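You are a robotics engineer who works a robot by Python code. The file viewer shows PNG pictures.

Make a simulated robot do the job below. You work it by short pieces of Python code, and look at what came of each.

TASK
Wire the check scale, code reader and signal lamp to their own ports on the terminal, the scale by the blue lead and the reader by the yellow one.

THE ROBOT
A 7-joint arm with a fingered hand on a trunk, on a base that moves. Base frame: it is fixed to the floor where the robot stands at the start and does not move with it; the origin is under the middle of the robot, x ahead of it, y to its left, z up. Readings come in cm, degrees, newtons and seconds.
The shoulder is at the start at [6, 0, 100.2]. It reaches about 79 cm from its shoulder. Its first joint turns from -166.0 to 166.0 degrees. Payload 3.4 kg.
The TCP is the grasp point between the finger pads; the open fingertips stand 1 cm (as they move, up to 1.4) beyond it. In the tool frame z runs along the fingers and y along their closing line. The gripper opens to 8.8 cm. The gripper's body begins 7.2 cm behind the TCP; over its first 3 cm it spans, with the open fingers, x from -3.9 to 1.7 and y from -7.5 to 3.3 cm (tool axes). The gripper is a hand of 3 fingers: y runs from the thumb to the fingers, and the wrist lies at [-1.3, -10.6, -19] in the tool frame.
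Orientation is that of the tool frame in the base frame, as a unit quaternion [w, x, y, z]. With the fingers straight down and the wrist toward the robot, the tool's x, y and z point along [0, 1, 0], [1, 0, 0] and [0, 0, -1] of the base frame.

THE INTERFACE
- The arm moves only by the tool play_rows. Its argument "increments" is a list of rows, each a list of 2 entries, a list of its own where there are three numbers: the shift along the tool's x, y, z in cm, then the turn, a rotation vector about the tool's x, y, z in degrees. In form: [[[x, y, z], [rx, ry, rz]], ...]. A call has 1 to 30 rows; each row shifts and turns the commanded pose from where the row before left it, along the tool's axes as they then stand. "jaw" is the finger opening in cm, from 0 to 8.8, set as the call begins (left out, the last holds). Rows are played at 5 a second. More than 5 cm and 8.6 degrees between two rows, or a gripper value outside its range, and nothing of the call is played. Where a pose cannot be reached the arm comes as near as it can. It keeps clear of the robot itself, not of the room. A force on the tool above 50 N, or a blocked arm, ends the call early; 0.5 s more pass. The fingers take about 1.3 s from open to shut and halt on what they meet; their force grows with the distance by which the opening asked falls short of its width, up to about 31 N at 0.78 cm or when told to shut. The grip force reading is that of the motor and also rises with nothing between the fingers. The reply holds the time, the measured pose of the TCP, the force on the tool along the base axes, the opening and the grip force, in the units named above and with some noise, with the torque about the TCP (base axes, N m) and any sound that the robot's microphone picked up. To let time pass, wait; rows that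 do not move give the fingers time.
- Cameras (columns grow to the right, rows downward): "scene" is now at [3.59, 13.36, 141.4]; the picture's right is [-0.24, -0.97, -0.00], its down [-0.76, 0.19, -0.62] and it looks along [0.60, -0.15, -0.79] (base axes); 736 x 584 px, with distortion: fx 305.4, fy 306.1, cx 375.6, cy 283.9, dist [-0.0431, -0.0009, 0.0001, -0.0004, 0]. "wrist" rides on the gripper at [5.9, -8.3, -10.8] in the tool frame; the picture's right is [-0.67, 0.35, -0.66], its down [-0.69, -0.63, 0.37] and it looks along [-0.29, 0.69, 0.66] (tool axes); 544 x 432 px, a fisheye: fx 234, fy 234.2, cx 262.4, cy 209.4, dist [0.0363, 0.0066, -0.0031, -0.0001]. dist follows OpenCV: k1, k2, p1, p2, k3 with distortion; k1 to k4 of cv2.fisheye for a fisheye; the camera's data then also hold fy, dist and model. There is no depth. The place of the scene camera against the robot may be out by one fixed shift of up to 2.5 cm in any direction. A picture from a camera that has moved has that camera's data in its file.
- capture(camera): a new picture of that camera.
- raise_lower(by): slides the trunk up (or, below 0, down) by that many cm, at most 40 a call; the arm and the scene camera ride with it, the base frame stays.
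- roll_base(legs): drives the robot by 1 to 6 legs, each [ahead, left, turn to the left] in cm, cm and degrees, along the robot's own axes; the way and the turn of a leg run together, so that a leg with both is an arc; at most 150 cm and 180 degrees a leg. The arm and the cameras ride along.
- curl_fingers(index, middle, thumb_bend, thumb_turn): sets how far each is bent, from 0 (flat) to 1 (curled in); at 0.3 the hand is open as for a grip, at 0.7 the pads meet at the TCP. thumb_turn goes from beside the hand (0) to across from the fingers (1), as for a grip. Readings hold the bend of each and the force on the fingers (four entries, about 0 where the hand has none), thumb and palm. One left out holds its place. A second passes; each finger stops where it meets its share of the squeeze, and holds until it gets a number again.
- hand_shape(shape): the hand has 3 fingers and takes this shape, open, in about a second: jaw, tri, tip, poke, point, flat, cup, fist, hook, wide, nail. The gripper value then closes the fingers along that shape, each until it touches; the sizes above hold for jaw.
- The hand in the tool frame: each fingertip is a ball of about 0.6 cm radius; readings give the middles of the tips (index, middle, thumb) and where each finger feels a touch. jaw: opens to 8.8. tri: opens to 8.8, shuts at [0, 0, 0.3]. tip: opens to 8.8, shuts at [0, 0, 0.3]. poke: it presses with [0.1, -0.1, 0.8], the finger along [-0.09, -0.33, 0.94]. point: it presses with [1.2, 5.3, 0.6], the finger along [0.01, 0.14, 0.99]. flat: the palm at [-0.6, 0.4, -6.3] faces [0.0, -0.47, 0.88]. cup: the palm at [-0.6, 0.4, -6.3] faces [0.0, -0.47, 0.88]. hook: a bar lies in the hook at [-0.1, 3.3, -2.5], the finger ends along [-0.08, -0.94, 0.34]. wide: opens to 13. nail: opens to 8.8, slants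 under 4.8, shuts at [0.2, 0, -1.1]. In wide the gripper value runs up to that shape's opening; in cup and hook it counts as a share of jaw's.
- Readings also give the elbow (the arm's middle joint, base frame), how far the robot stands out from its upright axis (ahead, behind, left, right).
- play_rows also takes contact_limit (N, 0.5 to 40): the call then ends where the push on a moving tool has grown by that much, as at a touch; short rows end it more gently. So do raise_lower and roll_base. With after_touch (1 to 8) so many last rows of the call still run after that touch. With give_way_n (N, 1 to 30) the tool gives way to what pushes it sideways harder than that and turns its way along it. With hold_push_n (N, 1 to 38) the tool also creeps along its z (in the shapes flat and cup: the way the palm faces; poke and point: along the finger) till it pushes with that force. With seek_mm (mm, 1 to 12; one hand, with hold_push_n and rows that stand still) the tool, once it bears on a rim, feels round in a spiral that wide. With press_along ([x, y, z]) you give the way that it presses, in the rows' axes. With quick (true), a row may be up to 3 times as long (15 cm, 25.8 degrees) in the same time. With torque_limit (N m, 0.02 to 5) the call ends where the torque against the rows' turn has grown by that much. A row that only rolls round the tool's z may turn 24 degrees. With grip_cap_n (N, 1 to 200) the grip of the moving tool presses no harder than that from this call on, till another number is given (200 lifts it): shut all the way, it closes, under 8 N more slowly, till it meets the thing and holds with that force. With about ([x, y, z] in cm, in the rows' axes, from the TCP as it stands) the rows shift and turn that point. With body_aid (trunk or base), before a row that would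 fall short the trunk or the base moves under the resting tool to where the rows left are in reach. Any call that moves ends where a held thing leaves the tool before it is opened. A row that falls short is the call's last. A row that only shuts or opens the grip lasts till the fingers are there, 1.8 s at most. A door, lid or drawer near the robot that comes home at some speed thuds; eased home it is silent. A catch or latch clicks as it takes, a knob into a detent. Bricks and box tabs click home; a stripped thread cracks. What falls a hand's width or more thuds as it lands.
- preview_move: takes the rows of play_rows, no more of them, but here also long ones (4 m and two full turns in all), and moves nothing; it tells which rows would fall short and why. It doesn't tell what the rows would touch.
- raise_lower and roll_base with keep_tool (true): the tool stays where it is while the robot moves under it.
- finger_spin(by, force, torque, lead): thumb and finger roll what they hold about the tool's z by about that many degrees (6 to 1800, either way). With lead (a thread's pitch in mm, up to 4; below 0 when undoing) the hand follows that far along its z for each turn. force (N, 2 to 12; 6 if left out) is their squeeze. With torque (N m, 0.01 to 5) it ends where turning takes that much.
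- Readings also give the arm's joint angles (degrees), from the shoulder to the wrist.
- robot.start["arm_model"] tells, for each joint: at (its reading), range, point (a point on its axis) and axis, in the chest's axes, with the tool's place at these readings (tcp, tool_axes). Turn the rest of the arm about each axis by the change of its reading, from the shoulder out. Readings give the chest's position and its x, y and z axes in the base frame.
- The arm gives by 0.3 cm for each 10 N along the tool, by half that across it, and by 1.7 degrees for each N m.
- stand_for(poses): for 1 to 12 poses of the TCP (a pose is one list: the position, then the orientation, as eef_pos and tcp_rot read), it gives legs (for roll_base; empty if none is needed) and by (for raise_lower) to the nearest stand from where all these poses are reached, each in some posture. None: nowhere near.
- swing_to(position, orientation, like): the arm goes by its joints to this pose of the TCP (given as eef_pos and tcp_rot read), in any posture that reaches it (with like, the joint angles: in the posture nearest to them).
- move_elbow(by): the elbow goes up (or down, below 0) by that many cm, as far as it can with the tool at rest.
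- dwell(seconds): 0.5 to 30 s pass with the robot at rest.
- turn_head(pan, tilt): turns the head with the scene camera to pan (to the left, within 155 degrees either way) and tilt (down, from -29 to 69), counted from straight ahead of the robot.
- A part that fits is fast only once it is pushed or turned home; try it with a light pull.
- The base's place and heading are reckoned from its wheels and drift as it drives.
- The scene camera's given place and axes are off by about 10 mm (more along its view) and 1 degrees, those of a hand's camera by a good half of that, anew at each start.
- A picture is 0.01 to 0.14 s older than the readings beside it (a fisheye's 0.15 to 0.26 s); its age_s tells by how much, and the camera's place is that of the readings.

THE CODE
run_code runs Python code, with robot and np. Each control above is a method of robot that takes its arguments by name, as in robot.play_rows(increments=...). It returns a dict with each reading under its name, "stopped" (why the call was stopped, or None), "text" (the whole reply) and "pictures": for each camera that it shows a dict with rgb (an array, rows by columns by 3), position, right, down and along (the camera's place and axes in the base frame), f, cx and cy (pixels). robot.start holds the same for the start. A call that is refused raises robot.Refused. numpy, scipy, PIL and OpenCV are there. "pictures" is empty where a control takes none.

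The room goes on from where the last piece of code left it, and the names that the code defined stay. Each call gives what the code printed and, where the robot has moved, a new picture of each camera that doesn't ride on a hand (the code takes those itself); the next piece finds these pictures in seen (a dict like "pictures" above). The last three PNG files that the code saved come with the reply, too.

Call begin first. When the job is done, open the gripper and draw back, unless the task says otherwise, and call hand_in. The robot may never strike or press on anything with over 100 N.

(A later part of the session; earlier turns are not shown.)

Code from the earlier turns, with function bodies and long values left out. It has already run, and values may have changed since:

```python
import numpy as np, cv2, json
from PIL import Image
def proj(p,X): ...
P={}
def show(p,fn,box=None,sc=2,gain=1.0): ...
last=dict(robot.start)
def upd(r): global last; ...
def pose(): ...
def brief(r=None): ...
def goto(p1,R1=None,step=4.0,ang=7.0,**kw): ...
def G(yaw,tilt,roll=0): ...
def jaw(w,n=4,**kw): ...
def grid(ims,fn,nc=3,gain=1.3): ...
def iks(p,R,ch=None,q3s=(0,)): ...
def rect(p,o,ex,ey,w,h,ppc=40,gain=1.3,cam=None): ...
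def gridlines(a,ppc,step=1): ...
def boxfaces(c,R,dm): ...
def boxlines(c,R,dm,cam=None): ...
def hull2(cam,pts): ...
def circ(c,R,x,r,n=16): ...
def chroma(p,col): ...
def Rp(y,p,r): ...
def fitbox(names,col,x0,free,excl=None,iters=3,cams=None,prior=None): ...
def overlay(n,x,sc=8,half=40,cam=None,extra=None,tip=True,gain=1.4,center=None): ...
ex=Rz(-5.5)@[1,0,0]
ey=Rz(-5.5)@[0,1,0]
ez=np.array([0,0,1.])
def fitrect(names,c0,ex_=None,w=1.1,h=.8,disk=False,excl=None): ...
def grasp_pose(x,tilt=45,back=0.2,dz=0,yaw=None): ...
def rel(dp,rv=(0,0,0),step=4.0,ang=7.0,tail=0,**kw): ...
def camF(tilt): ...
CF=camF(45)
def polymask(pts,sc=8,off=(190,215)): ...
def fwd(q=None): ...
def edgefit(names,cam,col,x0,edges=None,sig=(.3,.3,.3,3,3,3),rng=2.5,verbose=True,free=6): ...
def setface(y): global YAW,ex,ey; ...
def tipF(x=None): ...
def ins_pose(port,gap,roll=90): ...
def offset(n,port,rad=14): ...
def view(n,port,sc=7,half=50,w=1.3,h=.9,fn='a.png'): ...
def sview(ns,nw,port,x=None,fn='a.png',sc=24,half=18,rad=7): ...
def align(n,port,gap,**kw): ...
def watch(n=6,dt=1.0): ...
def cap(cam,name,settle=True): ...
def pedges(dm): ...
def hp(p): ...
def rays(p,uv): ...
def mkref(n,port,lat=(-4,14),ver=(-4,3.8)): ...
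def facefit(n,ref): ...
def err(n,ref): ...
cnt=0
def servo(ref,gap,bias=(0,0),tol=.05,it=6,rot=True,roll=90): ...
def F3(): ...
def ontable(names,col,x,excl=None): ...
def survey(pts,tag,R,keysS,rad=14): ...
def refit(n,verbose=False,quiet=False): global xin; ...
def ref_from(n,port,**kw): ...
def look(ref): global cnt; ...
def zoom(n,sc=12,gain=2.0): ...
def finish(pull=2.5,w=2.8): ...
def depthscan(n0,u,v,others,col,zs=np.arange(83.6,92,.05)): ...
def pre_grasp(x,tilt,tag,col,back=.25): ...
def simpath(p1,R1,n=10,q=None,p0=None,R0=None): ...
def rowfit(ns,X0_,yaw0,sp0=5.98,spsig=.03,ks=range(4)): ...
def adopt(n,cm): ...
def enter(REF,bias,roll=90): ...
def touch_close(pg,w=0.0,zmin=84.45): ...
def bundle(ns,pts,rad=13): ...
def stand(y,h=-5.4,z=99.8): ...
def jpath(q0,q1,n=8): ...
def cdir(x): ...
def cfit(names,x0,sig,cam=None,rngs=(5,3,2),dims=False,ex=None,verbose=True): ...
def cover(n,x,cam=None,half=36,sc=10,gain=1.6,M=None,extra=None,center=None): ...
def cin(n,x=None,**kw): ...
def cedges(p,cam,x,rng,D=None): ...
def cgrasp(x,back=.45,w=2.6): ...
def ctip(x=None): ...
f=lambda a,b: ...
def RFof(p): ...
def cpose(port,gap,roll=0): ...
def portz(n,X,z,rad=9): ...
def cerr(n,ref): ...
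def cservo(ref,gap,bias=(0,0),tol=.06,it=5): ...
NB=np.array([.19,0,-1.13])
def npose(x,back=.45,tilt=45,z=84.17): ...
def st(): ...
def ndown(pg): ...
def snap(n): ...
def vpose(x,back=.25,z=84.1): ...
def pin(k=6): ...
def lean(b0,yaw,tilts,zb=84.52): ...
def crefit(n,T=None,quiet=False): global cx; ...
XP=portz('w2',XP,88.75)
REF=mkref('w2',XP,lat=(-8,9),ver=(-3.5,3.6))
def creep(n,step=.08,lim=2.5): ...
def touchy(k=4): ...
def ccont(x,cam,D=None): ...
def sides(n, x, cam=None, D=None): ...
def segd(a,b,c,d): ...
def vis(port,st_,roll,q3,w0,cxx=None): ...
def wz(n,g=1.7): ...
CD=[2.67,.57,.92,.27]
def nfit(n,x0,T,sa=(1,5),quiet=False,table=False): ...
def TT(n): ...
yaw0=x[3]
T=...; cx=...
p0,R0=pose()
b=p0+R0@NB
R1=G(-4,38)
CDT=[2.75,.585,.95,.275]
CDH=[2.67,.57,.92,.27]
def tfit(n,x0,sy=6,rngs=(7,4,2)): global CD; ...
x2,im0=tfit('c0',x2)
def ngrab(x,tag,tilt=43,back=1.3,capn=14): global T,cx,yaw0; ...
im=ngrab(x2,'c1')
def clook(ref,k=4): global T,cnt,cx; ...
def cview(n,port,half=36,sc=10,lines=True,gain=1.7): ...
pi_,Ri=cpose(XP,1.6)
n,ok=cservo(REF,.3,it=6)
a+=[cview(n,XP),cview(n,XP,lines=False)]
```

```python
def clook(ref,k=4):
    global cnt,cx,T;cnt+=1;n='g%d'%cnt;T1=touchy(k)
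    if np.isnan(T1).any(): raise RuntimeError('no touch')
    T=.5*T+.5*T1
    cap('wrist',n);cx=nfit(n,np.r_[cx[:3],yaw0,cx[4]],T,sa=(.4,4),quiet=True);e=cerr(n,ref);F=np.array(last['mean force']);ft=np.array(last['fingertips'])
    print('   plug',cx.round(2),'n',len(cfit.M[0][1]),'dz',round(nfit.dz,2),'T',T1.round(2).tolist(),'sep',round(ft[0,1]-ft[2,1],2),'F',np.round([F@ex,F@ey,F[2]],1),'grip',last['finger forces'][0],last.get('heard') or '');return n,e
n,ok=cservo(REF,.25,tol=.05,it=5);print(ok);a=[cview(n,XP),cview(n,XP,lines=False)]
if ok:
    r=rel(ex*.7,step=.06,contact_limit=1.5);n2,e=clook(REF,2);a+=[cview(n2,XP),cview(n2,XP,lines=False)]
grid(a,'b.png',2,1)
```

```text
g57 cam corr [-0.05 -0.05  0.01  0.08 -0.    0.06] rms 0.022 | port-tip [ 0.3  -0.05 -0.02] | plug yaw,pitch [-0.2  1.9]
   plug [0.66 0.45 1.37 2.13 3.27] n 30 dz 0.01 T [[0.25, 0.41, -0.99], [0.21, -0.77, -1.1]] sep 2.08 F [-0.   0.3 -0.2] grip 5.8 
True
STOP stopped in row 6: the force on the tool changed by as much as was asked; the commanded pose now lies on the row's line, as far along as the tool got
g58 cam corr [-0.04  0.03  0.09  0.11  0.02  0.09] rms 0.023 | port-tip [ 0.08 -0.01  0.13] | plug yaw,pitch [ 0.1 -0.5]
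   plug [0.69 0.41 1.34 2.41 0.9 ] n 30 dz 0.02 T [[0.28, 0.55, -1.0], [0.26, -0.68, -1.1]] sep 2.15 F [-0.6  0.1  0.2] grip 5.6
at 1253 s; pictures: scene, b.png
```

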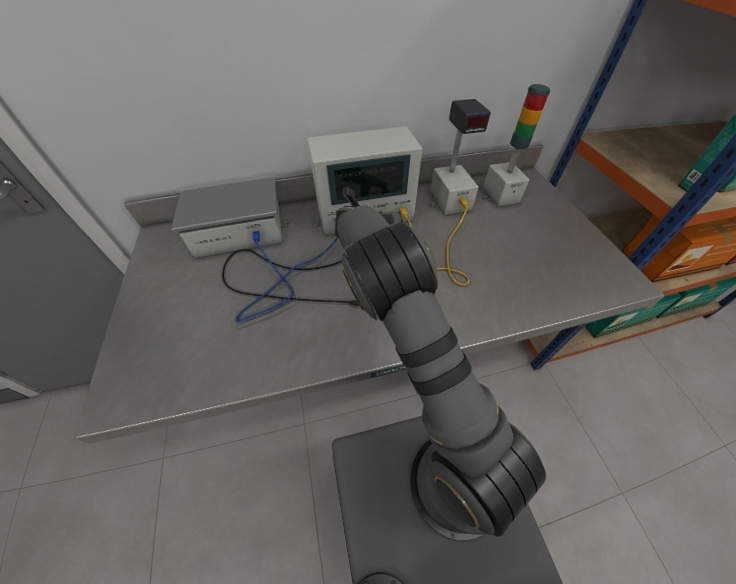

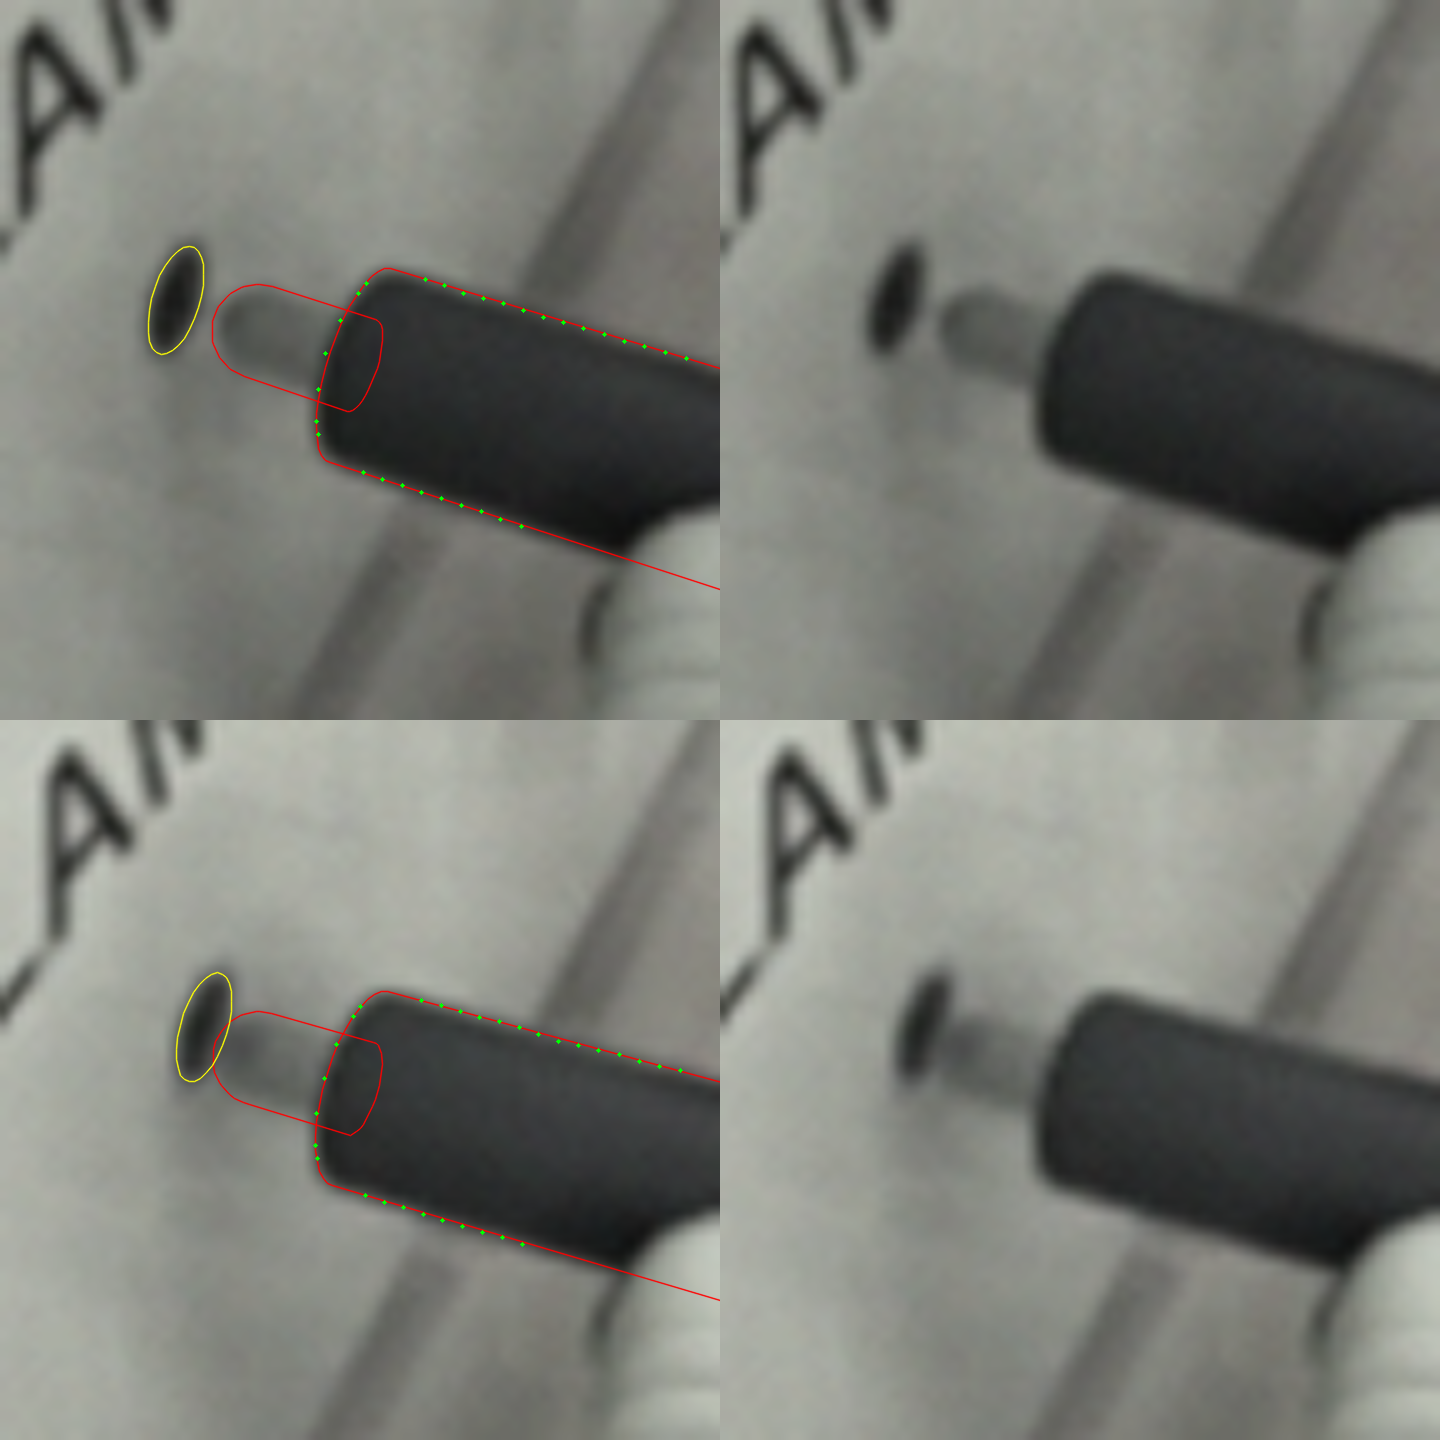

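```python
def appar(n,e):
    p=P[n];L=REF['port']-p['position'];L/=np.linalg.norm(L);lat=L-ex*(L@ex);k=(L@ex)/np.linalg.norm(lat);u=lat/np.linalg.norm(lat);w=np.cross(ex,u)
    g=e@ex-(e@u)*k;print('   apparent gap %.2f  model d %.2f  contact d %.2f  cross %.2f'%(g,-(e@u),(g-.075)/k,-(e@w)));return g,u,w,k
def steer(n,e,it=4,ft=1.2,gain=1.0):
    ims=[]
    for i in range(it):
        F=F3();d=e-ex*(e@ex);d*=gain;d+=ex*np.clip((ft+F[0])*.06,-.1,.08)
        r=rel(d,step=.06,tail=1,contact_limit=3);n,e=clook(REF,2);g,u,w,k=appar(n,e);ims.append(cview(n,XP,lines=False,sc=7))
        if g<-.2: break
    return n,e,ims
appar(n2,e);n,e,ims=steer(n2,e,3);grid(ims,'a.png',2,1)
```

```text
apparent gap 0.12  model d 0.10  contact d 0.10  cross 0.08
g59 cam corr [ 0.   -0.05  0.    0.15 -0.    0.04] rms 0.022 | port-tip [-0.02 -0.06 -0.09] | plug yaw,pitch [0.2 1. ]
   plug [0.74 0.44 1.37 2.5  2.4 ] n 30 dz 0.01 T [[0.24, 0.46, -1.0], [0.31, -0.75, -1.08]] sep 2.03 F [-0.1  0.5 -0. ] grip 5.1 
   apparent gap -0.07  model d -0.11  contact d -0.33  cross -0.00
g60 cam corr [-0.03 -0.07 -0.    0.1  -0.    0.1 ] rms 0.022 | port-tip [-0.03 -0.01 -0.02] | plug yaw,pitch [0.4 0.1]
   plug [0.69 0.46 1.37 2.63 1.38] n 30 dz 0.07 T [[0.15, 0.5, -0.99], [0.29, -0.8, -1.02]] sep 2.03 F [-1.2  0.6 -0.4] grip 5.3 
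   apparent gap -0.04  model d -0.03  contact d -0.27  cross -0.00
g61 cam corr [-0.03 -0.07 -0.01  0.09  0.01  0.07] rms 0.023 | port-tip [-0.05 -0.03 -0.02] | plug yaw,pitch [0.4 1. ]
   plug [0.69 0.49 1.34 2.64 2.31] n 30 dz 0.02 T [[0.22, 0.4, -1.01], [0.2, -0.76, -1.08]] sep 1.98 F [-1.4 -0.   0.2] grip 5.8 
   apparent gap -0.06  model d -0.03  contact d -0.31  cross 0.01
at 1259 s; pictures: scene, a.png
```

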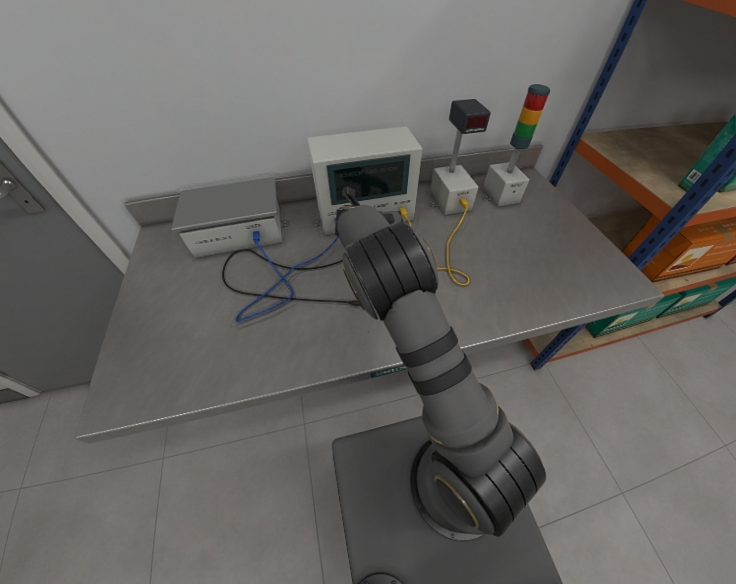

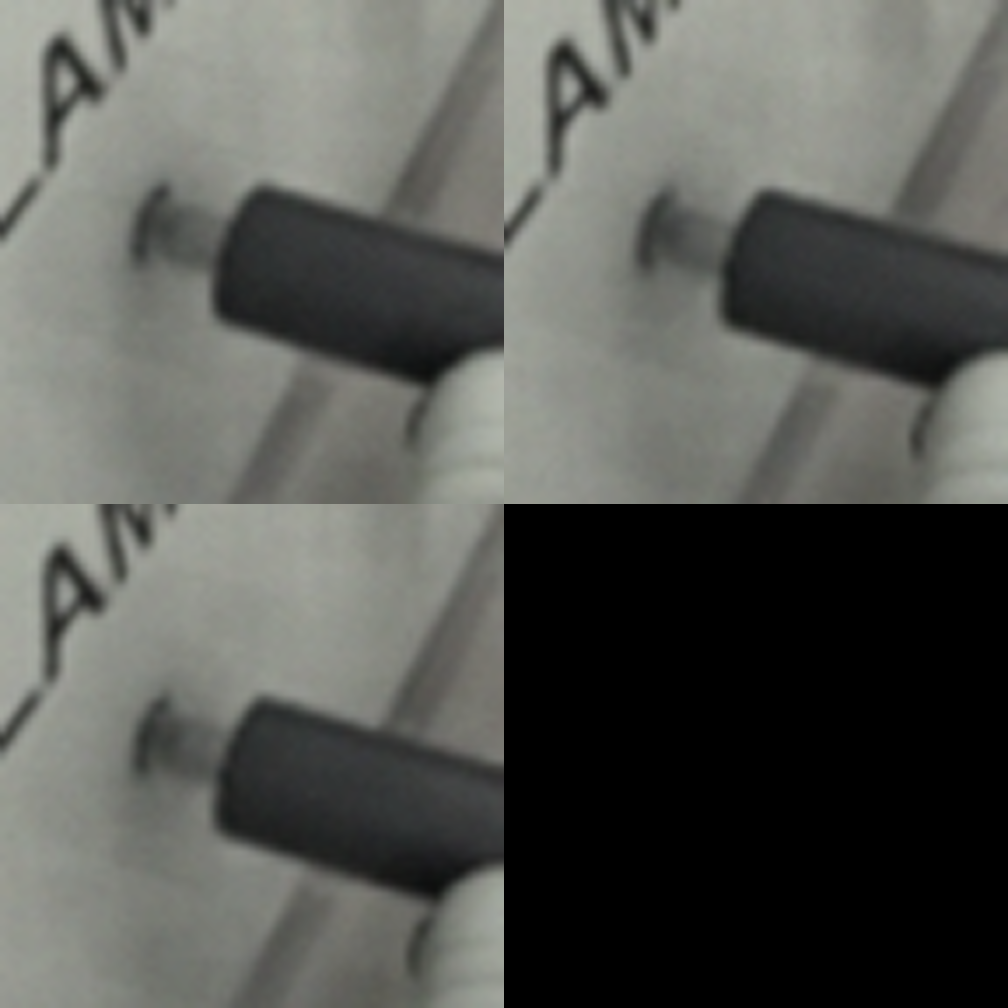

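```python
g,u_,w_,k=appar(n,e);p0=pose()[0].copy();print(u_.round(2),w_.round(2))
for d in(w_*.22,-w_*.44,w_*.22):
    r=rel(d,step=.08,tail=1,contact_limit=3);n,e=clook(REF,2);appar(n,e);print('   hand moved',((P[n]['tcp']-P['g61']['tcp'])@np.c_[ex,u_,w_]).round(2))
```

```text
apparent gap -0.06  model d -0.03  contact d -0.31  cross 0.01
[-0.05 -0.56 -0.83] [ 0.07  0.82 -0.56]
g62 cam corr [-0.01 -0.09  0.02  0.11 -0.    0.09] rms 0.024 | port-tip [-0.01 -0.16 -0.2 ] | plug yaw,pitch [0.  6.8]
   plug [0.68 0.47 1.42 2.35 8.11] n 29 dz -0.0 T [[0.2, 0.38, -1.02], [0.15, -0.8, -0.99]] sep 1.98 F [-0.8  0.   0.1] grip 5.8 
   apparent gap -0.13  model d -0.26  contact d -0.46  cross 0.01
   hand moved [-0.    0.02  0.21]
g63 cam corr [-0.1   0.01  0.09  0.04  0.05  0.07] rms 0.022 | port-tip [-0.05  0.03  0.04] | plug yaw,pitch [ 0.6 -1.2]
   plug [0.71 0.56 1.35 2.88 0.18] n 32 dz 0.09 T [[0.31, 0.43, -1.04], [0.24, -0.79, -1.0]] sep 1.98 F [-1.   0.8 -0.2] grip 5.4 
   apparent gap -0.03  model d 0.05  contact d -0.24  cross -0.01
   hand moved [-0.01  0.07 -0.12]
g64 cam corr [ 0.02 -0.01 -0.08  0.07  0.    0.03] rms 0.023 | port-tip [-0.06 -0.02 -0.03] | plug yaw,pitch [0.3 0.7]
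   plug [0.67 0.5  1.37 2.5  2.06] n 30 dz 0.06 T [[0.26, 0.37, -0.99], [0.37, -0.81, -0.94]] sep 1.96 F [-1.8  1.1 -0.2] grip 10.4 
   apparent gap -0.08  model d -0.04  contact d -0.35  cross 0.00
   hand moved [0.04 0.02 0.  ]
at 1267 s; pictures: scene
```

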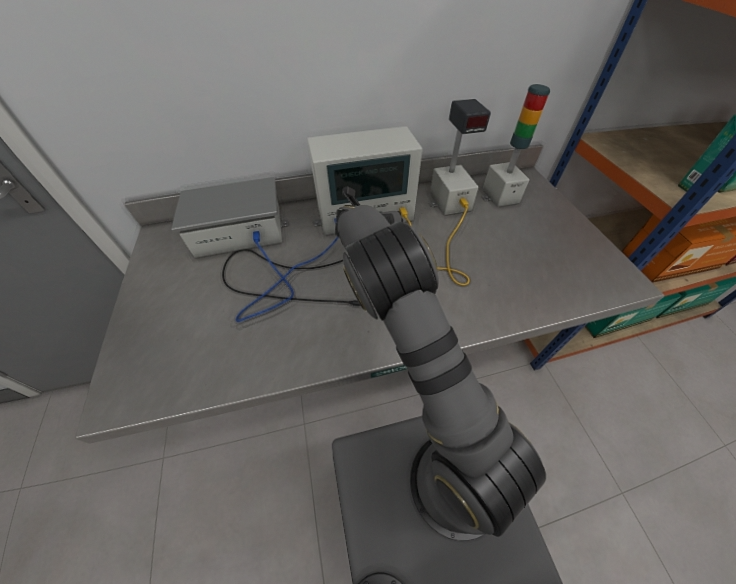

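```python
jaw(0,3,grip_cap_n=18);ims=[]
for i in range(8):
    r=rel(ex*.17,step=.09,tail=1,contact_limit=6)
    if r.get('heard'): print('HEARD',r['heard'])
    n,e=clook(REF,1);g=appar(n,e)[0];print('   hand',((P[n]['tcp']-P['g61']['tcp'])@np.c_[ex,ey,ez]).round(2));ims.append(cview(n,XP,lines=False,sc=7))
    if -F3()[0]>9.5 or r.get('heard') or g<-.45: break
grid(ims[-4:],'b.png',2,1)
```

```text
g65 cam corr [-0.04 -0.08 -0.01  0.16 -0.01  0.02] rms 0.023 | port-tip [-0.13 -0.02 -0.02] | plug yaw,pitch [0.4 1.5]
   plug [0.7  0.49 1.39 2.58 2.86] n 30 dz 0.06 T [[0.29, 0.47, -0.94], [0.48, -0.77, -0.83]] sep 1.78 F [-3.   2.  -0.3] grip 15.8 
   apparent gap -0.14  model d -0.03  contact d -0.48  cross 0.00
   hand [ 0.07 -0.01 -0.07]
g66 cam corr [-0.11 -0.03 -0.07  0.18 -0.02  0.06] rms 0.023 | port-tip [-0.2  -0.02 -0.02] | plug yaw,pitch [0.3 1.8]
   plug [0.66 0.48 1.38 2.55 3.11] n 30 dz 0.08 T [[0.25, 0.42, -0.94], [0.41, -0.79, -0.75]] sep 1.88 F [-4.9  2.1 -0.4] grip 15.6 
   apparent gap -0.22  model d -0.03  contact d -0.68  cross 0.00
   hand [ 0.19  0.   -0.07]
g67 cam corr [-0.02 -0.13  0.04  0.01  0.02  0.06] rms 0.023 | port-tip [-0.26 -0.02 -0.02] | plug yaw,pitch [0.3 1.7]
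   plug [0.65 0.48 1.36 2.54 2.94] n 30 dz 0.06 T [[0.31, 0.42, -0.91], [0.42, -0.77, -0.85]] sep 1.93 F [-6.4  1.6 -0.5] grip 15.7 
   apparent gap -0.27  model d -0.03  contact d -0.82  cross 0.00
   hand [ 0.26  0.01 -0.05]
g68 cam corr [-0.08 -0.06  0.03  0.15  0.01  0.06] rms 0.023 | port-tip [-0.34 -0.03 -0.04] | plug yaw,pitch [0.3 1.1]
   plug [0.58 0.46 1.36 2.56 2.35] n 27 dz 0.08 T [[0.21, 0.49, -1.0], [0.43, -0.78, -0.79]] sep 1.87 F [-8.6  2.5 -0.8] grip 15.7 
   apparent gap -0.36  model d -0.05  contact d -1.05  cross 0.00
   hand [ 0.4   0.03 -0.01]
g69 cam corr [-0.03 -0.02  0.01  0.17 -0.07  0.06] rms 0.024 | port-tip [-0.39 -0.03 -0.04] | plug yaw,pitch [0.4 1. ]
   plug [0.57 0.44 1.34 2.57 2.25] n 27 dz 0.06 T [[0.21, 0.54, -1.06], [0.41, -0.76, -0.81]] sep 1.87 F [-9.3  2.1 -1.1] grip 16.0 
   apparent gap -0.41  model d -0.05  contact d -1.19  cross 0.00
   hand [0.46 0.05 0.01]
g70 cam corr [-0.06  0.02  0.01  0.11 -0.01  0.01] rms 0.025 | port-tip [-0.45 -0.04 -0.06] | plug yaw,pitch [0.3 1.1]
   plug [0.52 0.46 1.38 2.53 2.36] n 27 dz 0.08 T [[0.26, 0.44, -1.02], [0.42, -0.83, -0.84]] sep 1.87 F [-13.    2.8  -0.2] grip 16.3 
   apparent gap -0.47  model d -0.07  contact d -1.37  cross 0.01
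   hand [ 0.57  0.04 -0.02]
at 1277 s; pictures: scene, b.png
```

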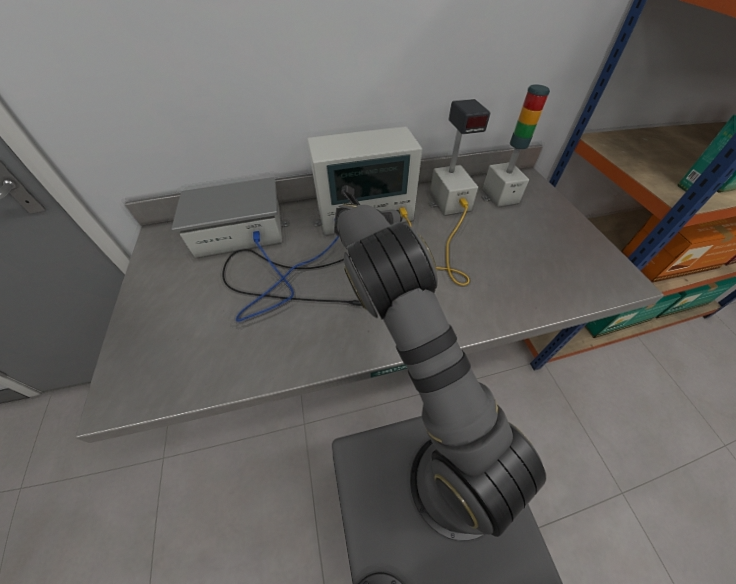

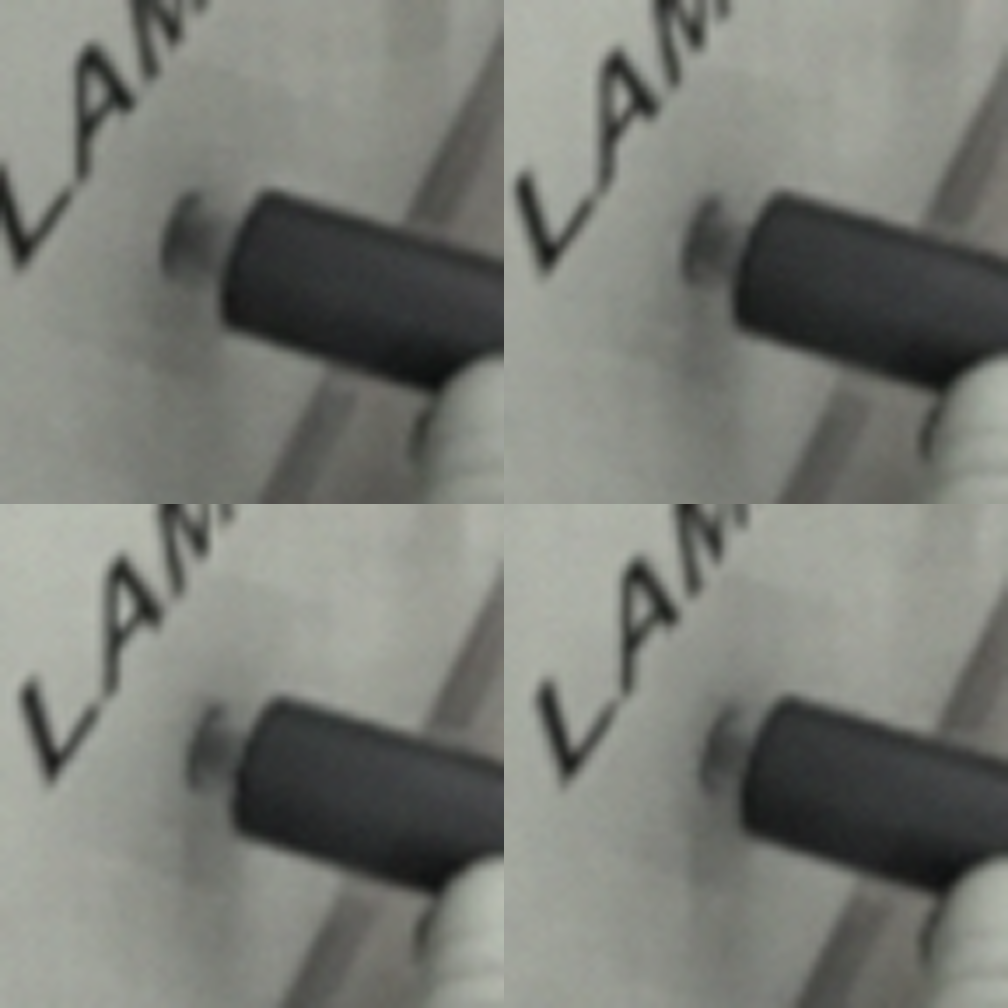

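```python
rel(ey*.1,tail=2);print(F3());jaw(0,3,grip_cap_n=24);print(F3());ims=[]
for i in range(8):
    r=rel(ex*.17+ey*np.clip(F3()[1]*.025,-.06,.06),step=.09,tail=1,contact_limit=7)
    if r.get('heard'): print('HEARD',r['heard'])
    n,e=clook(REF,1);g=appar(n,e)[0];print('   hand',((P[n]['tcp']-P['g61']['tcp'])@np.c_[ex,ey,ez]).round(2));ims.append(cview(n,XP,lines=False,sc=7))
    if -F3()[0]>21 or r.get('heard') or g<-.9: break
grid(ims[-4:],'a.png',2,1)
```

```text
[-12.7   2.5  -0.2]
[-12.6   2.5  -0.4]
g71 cam corr [ 0.05 -0.04  0.01  0.11  0.    0.04] rms 0.027 | port-tip [-0.63 -0.11 -0.17] | plug yaw,pitch [0.1 2.3]
   plug [0.5  0.47 1.44 2.38 3.5 ] n 25 dz 0.12 T [[0.32, 0.4, -0.91], [0.46, -0.85, -0.83]] sep 1.96 F [-12.6   1.4   0.2] grip 21.5 
   apparent gap -0.70  model d -0.20  contact d -2.03  cross -0.01
   hand [ 0.77  0.11 -0.01]
HEARD snap
g72 cam corr [-0.06 -0.03 -0.01  0.11  0.    0.02] rms 0.029 | port-tip [-0.83 -0.11 -0.18] | plug yaw,pitch [0.1 2. ]
   plug [0.52 0.44 1.41 2.4  3.25] n 28 dz 0.11 T [[0.33, 0.5, -0.88], [0.45, -0.79, -0.8]] sep 1.88 F [-13.    1.7  -0.4] grip 21.7 
   apparent gap -0.90  model d -0.21  contact d -2.67  cross -0.01
   hand [0.95 0.14 0.04]
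at 1282 s; pictures: scene, a.png
```

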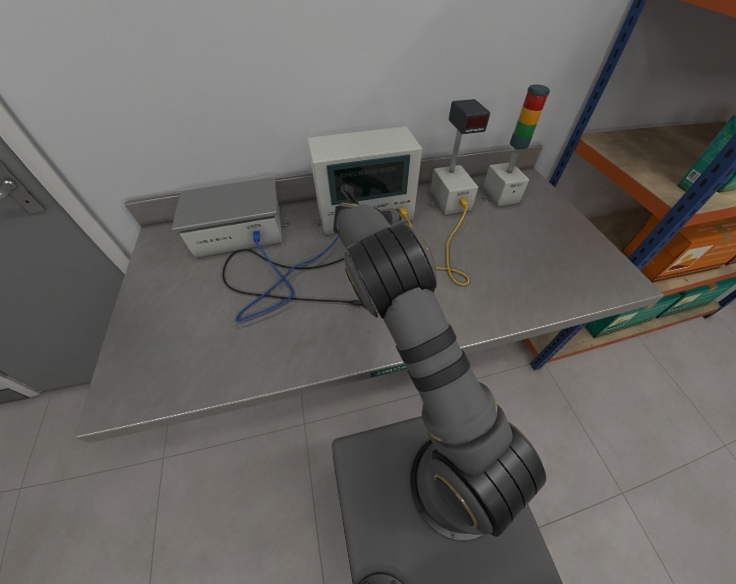

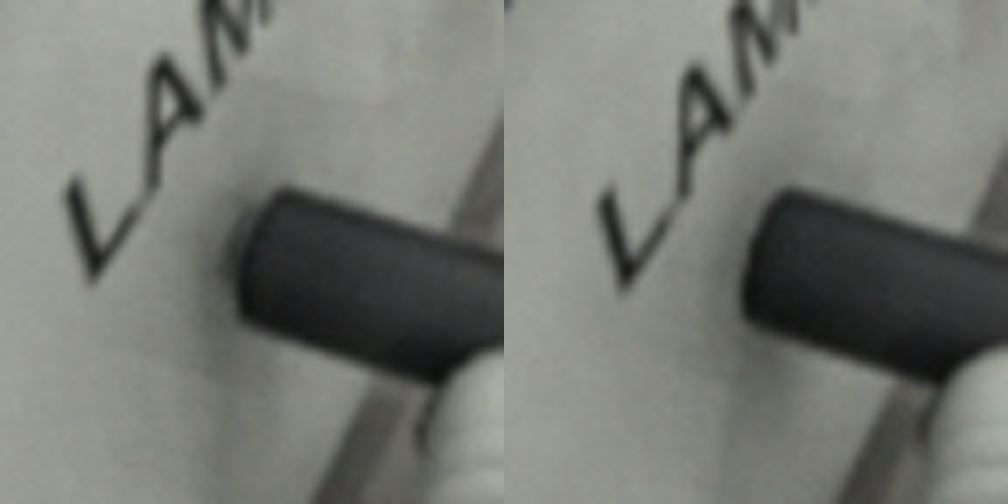

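```python
r=rel(ex*.2,step=.07,tail=1,contact_limit=5);n,e=clook(REF,1);appar(n,e);ims=[cview(n,XP,lines=False,sc=7)]
def finish2(pull=2.5,w=2.4):
    for i in range(16):
        r=rel(-ex*(.2 if F3()[0]<-6 else .1),tail=2);print(F3(),end=' ')
        if r.get('heard'): print('HEARD',r['heard'])
        if F3()[0]>pull: break
    print();n,e=clook(REF,1);appar(n,e)
    for i in range(8):
        r=rel(ex*.14,tail=2);print(F3(),end=' ')
        if F3()[0]<-4: break
    rel(-ex*.15,tail=2);print(F3())
    jaw(w,7);st()
    zt=pose()[1][:,2]
    rel(-zt*1.5+ez*1,step=.4,contact_limit=3)
    rel(-ex*3+ez*2,step=1,contact_limit=4);brief()
finish2();cap('wrist','d0');grid(ims,'b.png',1,1);show(P['d0'],'a.png',None,2,1.3)
```

```text
g73 cam corr [-0.07 -0.04 -0.    0.17  0.02  0.08] rms 0.029 | port-tip [-0.84 -0.1  -0.16] | plug yaw,pitch [0.1 2. ]
   plug [0.51 0.43 1.4  2.44 3.2 ] n 27 dz 0.11 T [[0.42, 0.55, -0.84], [0.38, -0.84, -0.79]] sep 1.93 F [-16.5   1.9   0.2] grip 22.5 
   apparent gap -0.91  model d -0.19  contact d -2.70  cross -0.01
[-14.6   2.3   0.5] [-9.1  1.4  1.1] [-4.4  1.3  1. ] [-3.2  1.2 -0.1] [-0.9  1.2  0.8] [2.1 1.  1.3] [3.3 1.2 0.7] 
g74 cam corr [ 0.07 -0.02  0.    0.22  0.05  0.11] rms 0.027 | port-tip [-0.8  -0.17 -0.29] | plug yaw,pitch [0.1 5.2]
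   plug [0.71 0.44 1.52 2.3  6.59] n 31 dz 0.14 T [[0.41, 0.43, -0.84], [0.47, -0.79, -0.8]] sep 1.86 F [3.2 1.1 1.1] grip 20.4 
   apparent gap -0.93  model d -0.33  contact d -2.61  cross -0.02
[1.9 1.2 1.3] [-3.7  2.1 -0.8] [-7.1  1.2  0.4] [-2.9  1.6  1.3]
[ 66.07 -53.16  87.33] F [-0.59, 0.5, 0.59] ff [0.0, 1.4, 0.1, 0.0, 0.0, 0.1] tips [0.08, 1.81, -0.99] [0.16, -1.92, -1.11] touch [None, [-0.62, -0.03, -2.07], None] w 2.41 0.1
{'t': 1298.6, 'stopped': None, 'eef_pos': [62.09, -52.78, 91.39], 'tcp_rot': [0.024, 0.926, -0.061, 0.372], 'ft_force': [0.7, 0.7, 0.0], 'torque': [0.0, -0.02, 0.02], 'width': 2.41, 'gripper_force': 0.1, 'joint angles': [-25.7, 33.9, -20.6, 93.9, 119.0, -40.1, -17.2], 'elbow': [22.12, -38.91, 119.42]}
at 1299 s; pictures: scene, b.png, a.png
```

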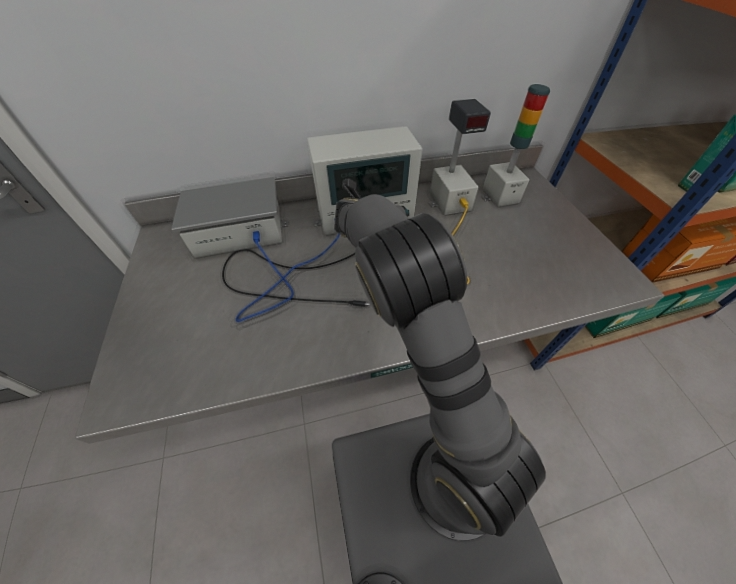

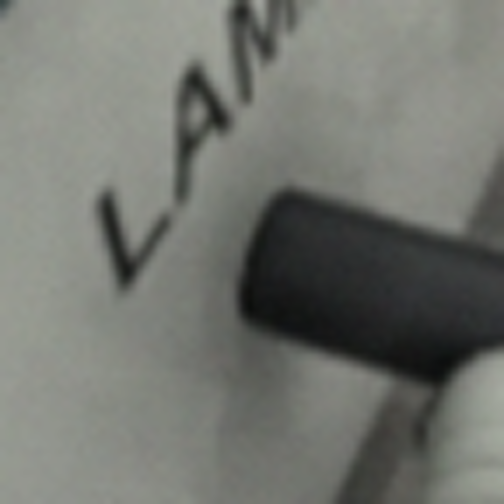

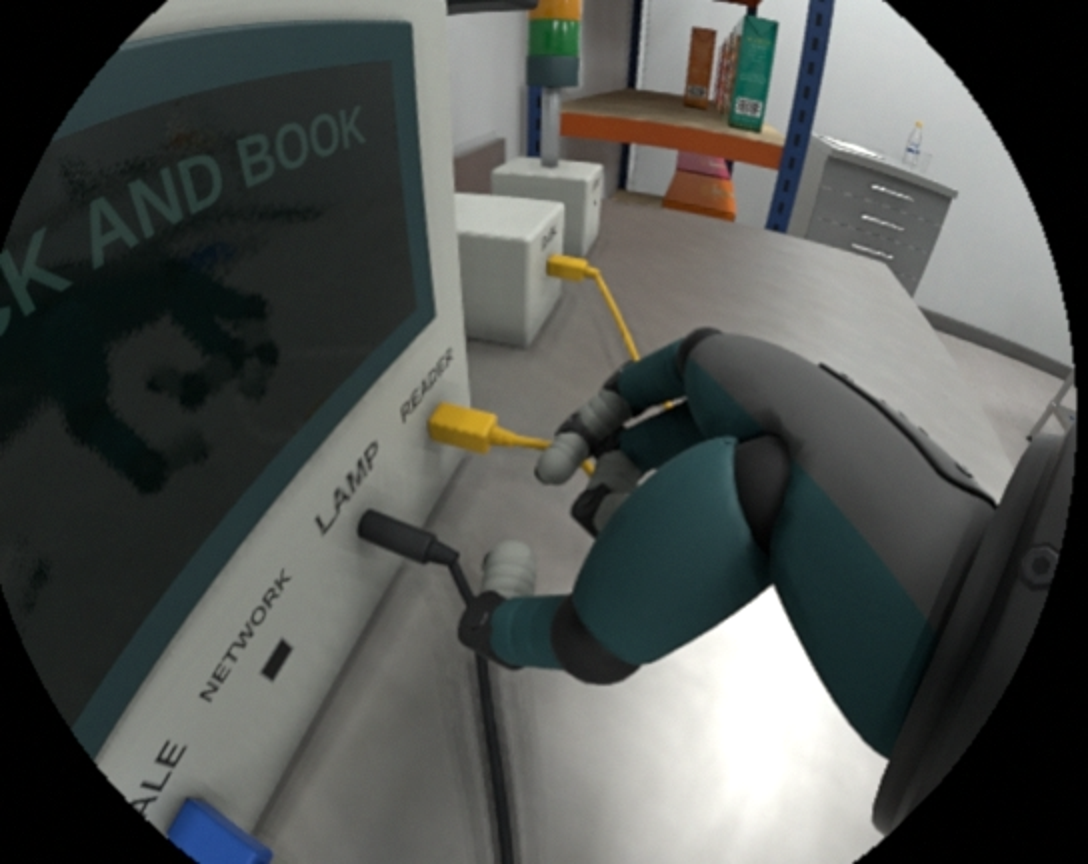

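```python
goto([50,-50,96],G(-10,40),step=2,contact_limit=4)
for y in(-43,-33,-25,-18):
  for yaw,tilt in((-110,43),(-110,15),(-100,43)):
    print('stand',y,'yaw',yaw,'tilt',tilt,end=' ');iks(np.array([44,-39.5,83.3]),G(yaw,tilt),stand(y))
goto([44,-36,92],G(-45,43),step=2,ang=4,contact_limit=4);brief();cap('wrist','e0');cap('scene','e0s',False)
Image.fromarray(gridlines(rect(P['e0'],[46,-36,84.13],[0,-1,0],[-1,0,0],20,16,50),50)).save('a.png');show(P['e0s'],'b.png',(190,200,400,340),7,1.4)
```

```text
stand -43 yaw -110 tilt 43    0 []
stand -43 yaw -110 tilt 15    0 [[-23, 51, -18, 69, -164, -100, 23], [8, 55, 34, 69, 164, -100, 45], [-12, 50, 0, 69, 5, 99, -148]]
stand -43 yaw -100 tilt 43    0 [[-20, 63, 4, 55, 164, -114, 44], [-42, 70, -43, 55, -164, -114, 24], [-22, 63, 0, 55, -13, 113, -137]]
stand -33 yaw -110 tilt 43    0 [[-9, 59, 0, 62, 164, -109, 40], [-33, 69, -47, 62, -164, -109, 18], [-9, 59, 0, 62, -15, 109, -139]]
stand -33 yaw -110 tilt 15    0 [[-36, 67, -63, 74, 39, 107, 172], [-20, 51, -31, 74, -164, -99, 7], [14, 50, 24, 74, 164, -99, 31], [-1, 47, 0, 74, -2, 97, -158]]
stand -33 yaw -100 tilt 43    0 [[-12, 55, 0, 69, 158, -104, 36], [-42, 70, -55, 69, -164, -103, 9], [-12, 55, 0, 69, -21, 104, -144], [-50, 91, -84, 69, 41, 112, 172]]
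stand -25 yaw -110 tilt 43    0 [[0, 58, 0, 65, 157, -106, 33], [-29, 72, -55, 65, -164, -104, 8], [0, 58, 0, 65, -22, 106, -146], [-36, 91, -85, 65, 41, 113, 172]]
stand -25 yaw -110 tilt 15    0 [[-20, 59, -47, 72, 22, 100, 172], [-15, 55, -38, 72, -164, -98, -3], [16, 49, 13, 72, 164, -98, 18], [8, 48, 0, 72, -8, 97, -166]]
stand -25 yaw -100 tilt 43    0 [[-3, 53, 0, 74, 152, -100, 30], [-37, 72, -61, 74, -164, -96, 0], [-3, 53, 0, 74, -27, 100, -150], [-41, 80, -72, 74, 26, 99, 172]]
stand -18 yaw -110 tilt 43    0 [[7, 59, 0, 63, 151, -104, 27], [-22, 75, -59, 63, -164, -101, 0], [7, 59, 0, 63, -28, 104, -152], [-26, 85, -75, 63, 30, 104, 172]]
stand -18 yaw -110 tilt 15    0 [[-3, 57, -33, 65, 9, 99, 172], [-7, 60, -43, 65, -164, -99, -12], [18, 52, 5, 65, 164, -99, 7], [18, 52, 5, 65, -16, 99, -172]]
stand -18 yaw -100 tilt 43    0 [[5, 53, 0, 73, 146, -97, 24], [-30, 74, -64, 73, -164, -91, -7], [5, 53, 0, 73, -33, 97, -155], [-30, 75, -64, 73, 16, 92, 172]]
{'t': 1311.8, 'stopped': None, 'eef_pos': [44.02, -35.93, 91.77], 'tcp_rot': [0.142, 0.859, -0.358, 0.337], 'ft_force': [0.6, -0.4, 0.5], 'torque': [-0.01, -0.02, -0.05], 'width': 2.41, 'gripper_force': 0.1, 'joint angles': [-49.3, 32.0, -11.5, 93.9, 144.5, -91.3, 13.6], 'elbow': [18.24, -32.59, 120.33]}
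at 1312 s; pictures: scene, a.png, b.png
```

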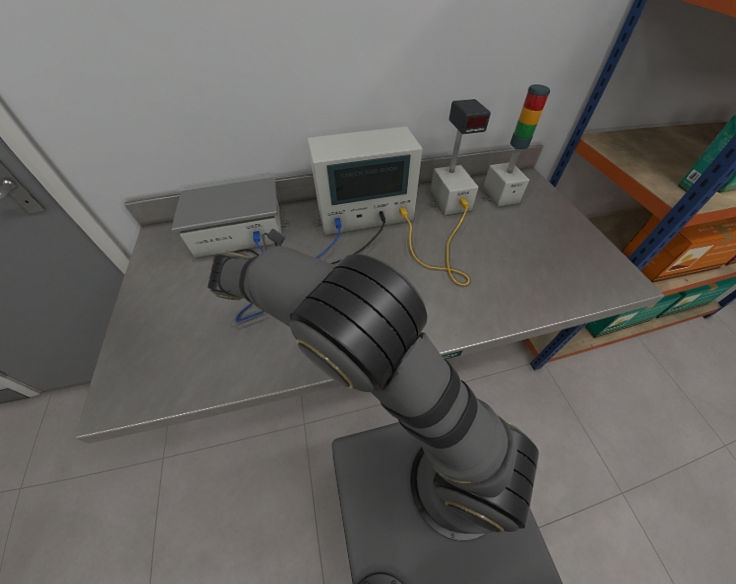

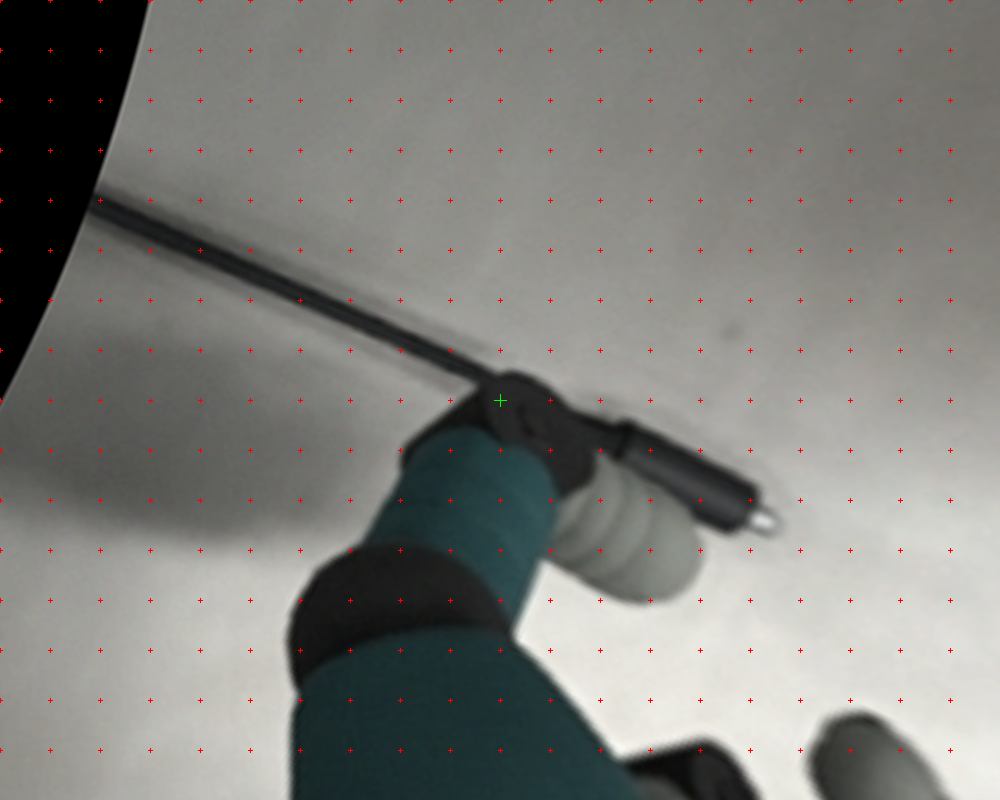

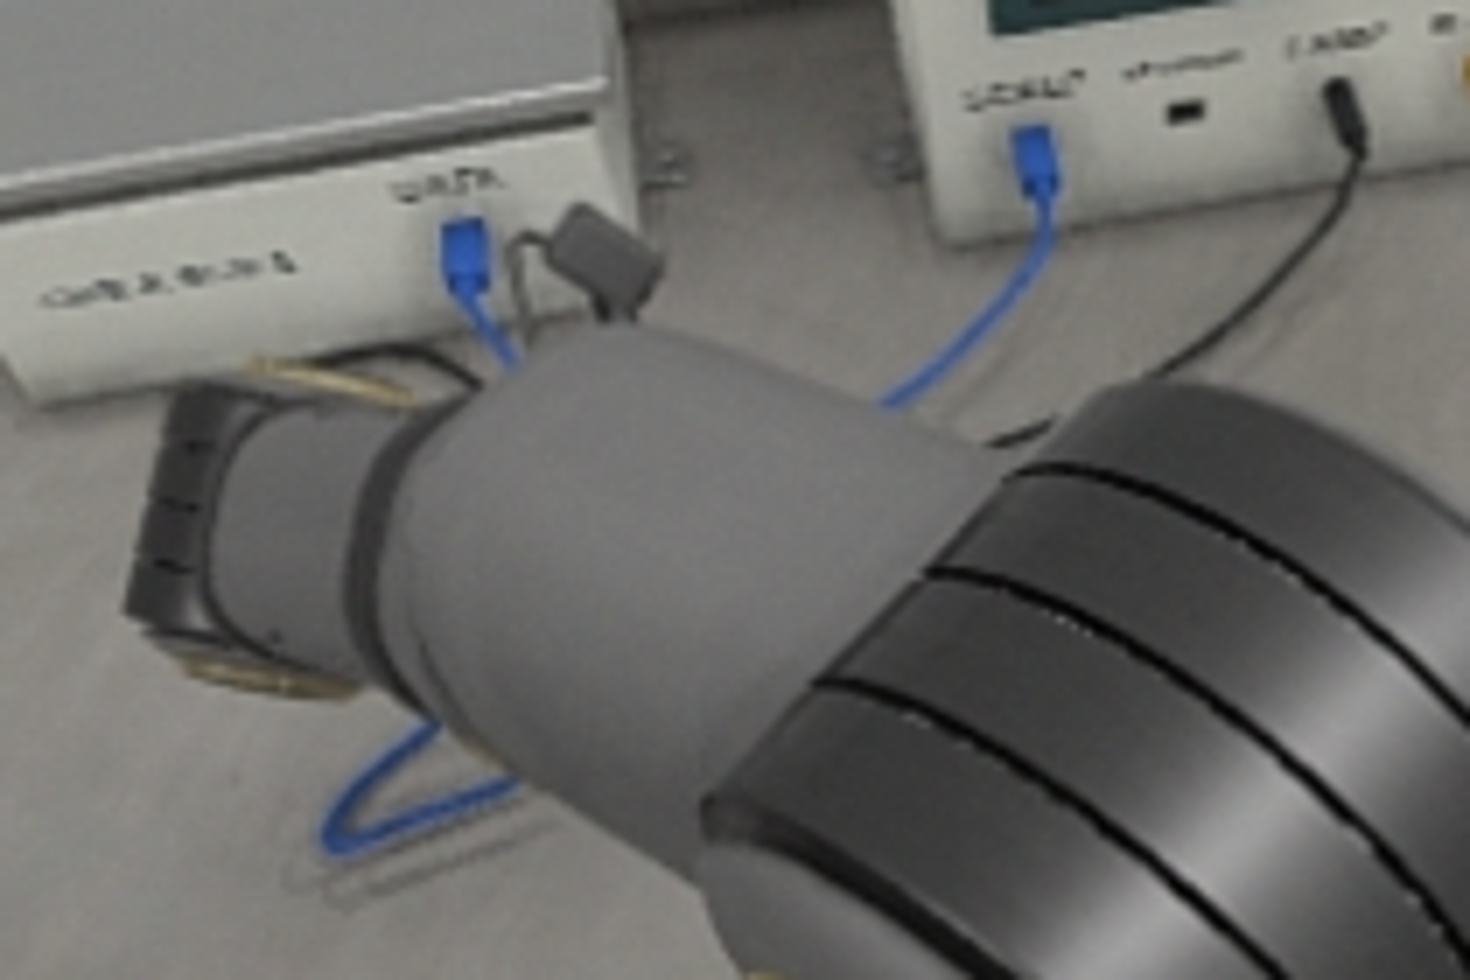

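```python
rel([0,-4,4],step=2,contact_limit=5)
r=upd(robot.roll_base(legs=[[0,17,0]])); print(r['stopped'],r['robot x, y, heading'],r['eef_pos'])
q=simpath(np.array([43.5,-39,88.]),G(-112,18),5)
```

```text
None [1.34, -26.08, -5.6] [45.53, -23.2, 95.91]
[-38.8  26.1 -13.4  95.1 148.7 -92.9  10.1] 0.0 dir [ 0.52 -0.84 -0.12] wrist [ 47. -10. 109.] cam [ 50. -21. 106.]
[-30.3  29.4 -13.4  90.8 156.3 -94.5  10.7] 0.0 dir [ 0.32 -0.93 -0.21] wrist [ 50. -16. 109.] cam [ 51. -27. 105.]
[-21.3  33.2 -13.4  86.  163.9 -96.5  11.1] 0.0 dir [ 0.1  -0.95 -0.29] wrist [ 53. -22. 108.] cam [ 51. -33. 104.]
[  -0.3   37.3    3.4   80.5  164.  -100.5   17.6] 0.0 dir [-0.13 -0.92 -0.38] wrist [ 55. -29. 107.] cam [ 50. -38. 102.]
[  16.8   43.9   16.9   73.9  164.  -104.5   24.1] 0.0 dir [-0.33 -0.83 -0.45] wrist [ 56. -36. 106.] cam [ 49. -44. 100.]
at 1317 s; pictures: scene
```

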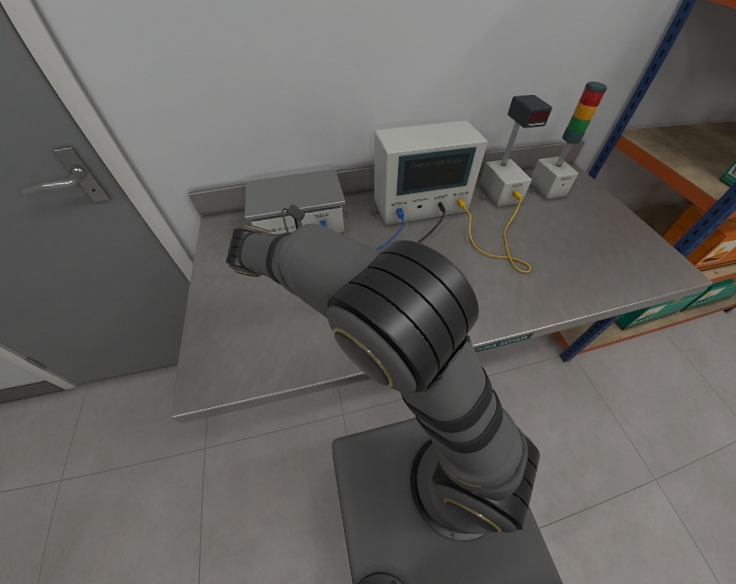

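```python
jaw(2.2,4)
goto([43,-38,90],G(-100,30),step=2,ang=4,contact_limit=4);brief()
goto([43.5,-38.5,87],G(-110,30),step=1,ang=3,contact_limit=3);brief();cap('wrist','e1')
xB,im=tfit('e1',[44.45,-39.8,84.13,-118,0]);grid([im],'a.png',1,1)
```

```text
{'t': 1324.8, 'stopped': None, 'eef_pos': [43.09, -38.02, 90.08], 'tcp_rot': [-0.197, -0.621, 0.74, -0.166], 'ft_force': [0.5, 0.1, 0.9], 'torque': [0.01, 0.0, 0.03], 'width': 2.27, 'gripper_force': 0.1, 'joint angles': [-8.6, 39.5, -9.3, 79.4, 164.3, -102.5, 16.1], 'elbow': [26.62, -26.09, 117.55]}
{'t': 1326.8, 'stopped': None, 'eef_pos': [43.5, -38.61, 86.84], 'tcp_rot': [-0.214, -0.553, 0.791, -0.149], 'ft_force': [-0.1, -0.4, -1.3], 'torque': [0.03, 0.01, -0.03], 'width': 2.27, 'gripper_force': 0.0, 'joint angles': [2.7, 46.7, 3.0, 72.9, 163.7, -104.9, 27.3], 'elbow': [28.38, -29.58, 115.31]}
cfit [  44.34  -39.77   84.13 -125.54    0.  ] [2.75 0.58 0.95 0.28] n [24] rms px 0.67
at 1327 s; pictures: scene, a.png
```

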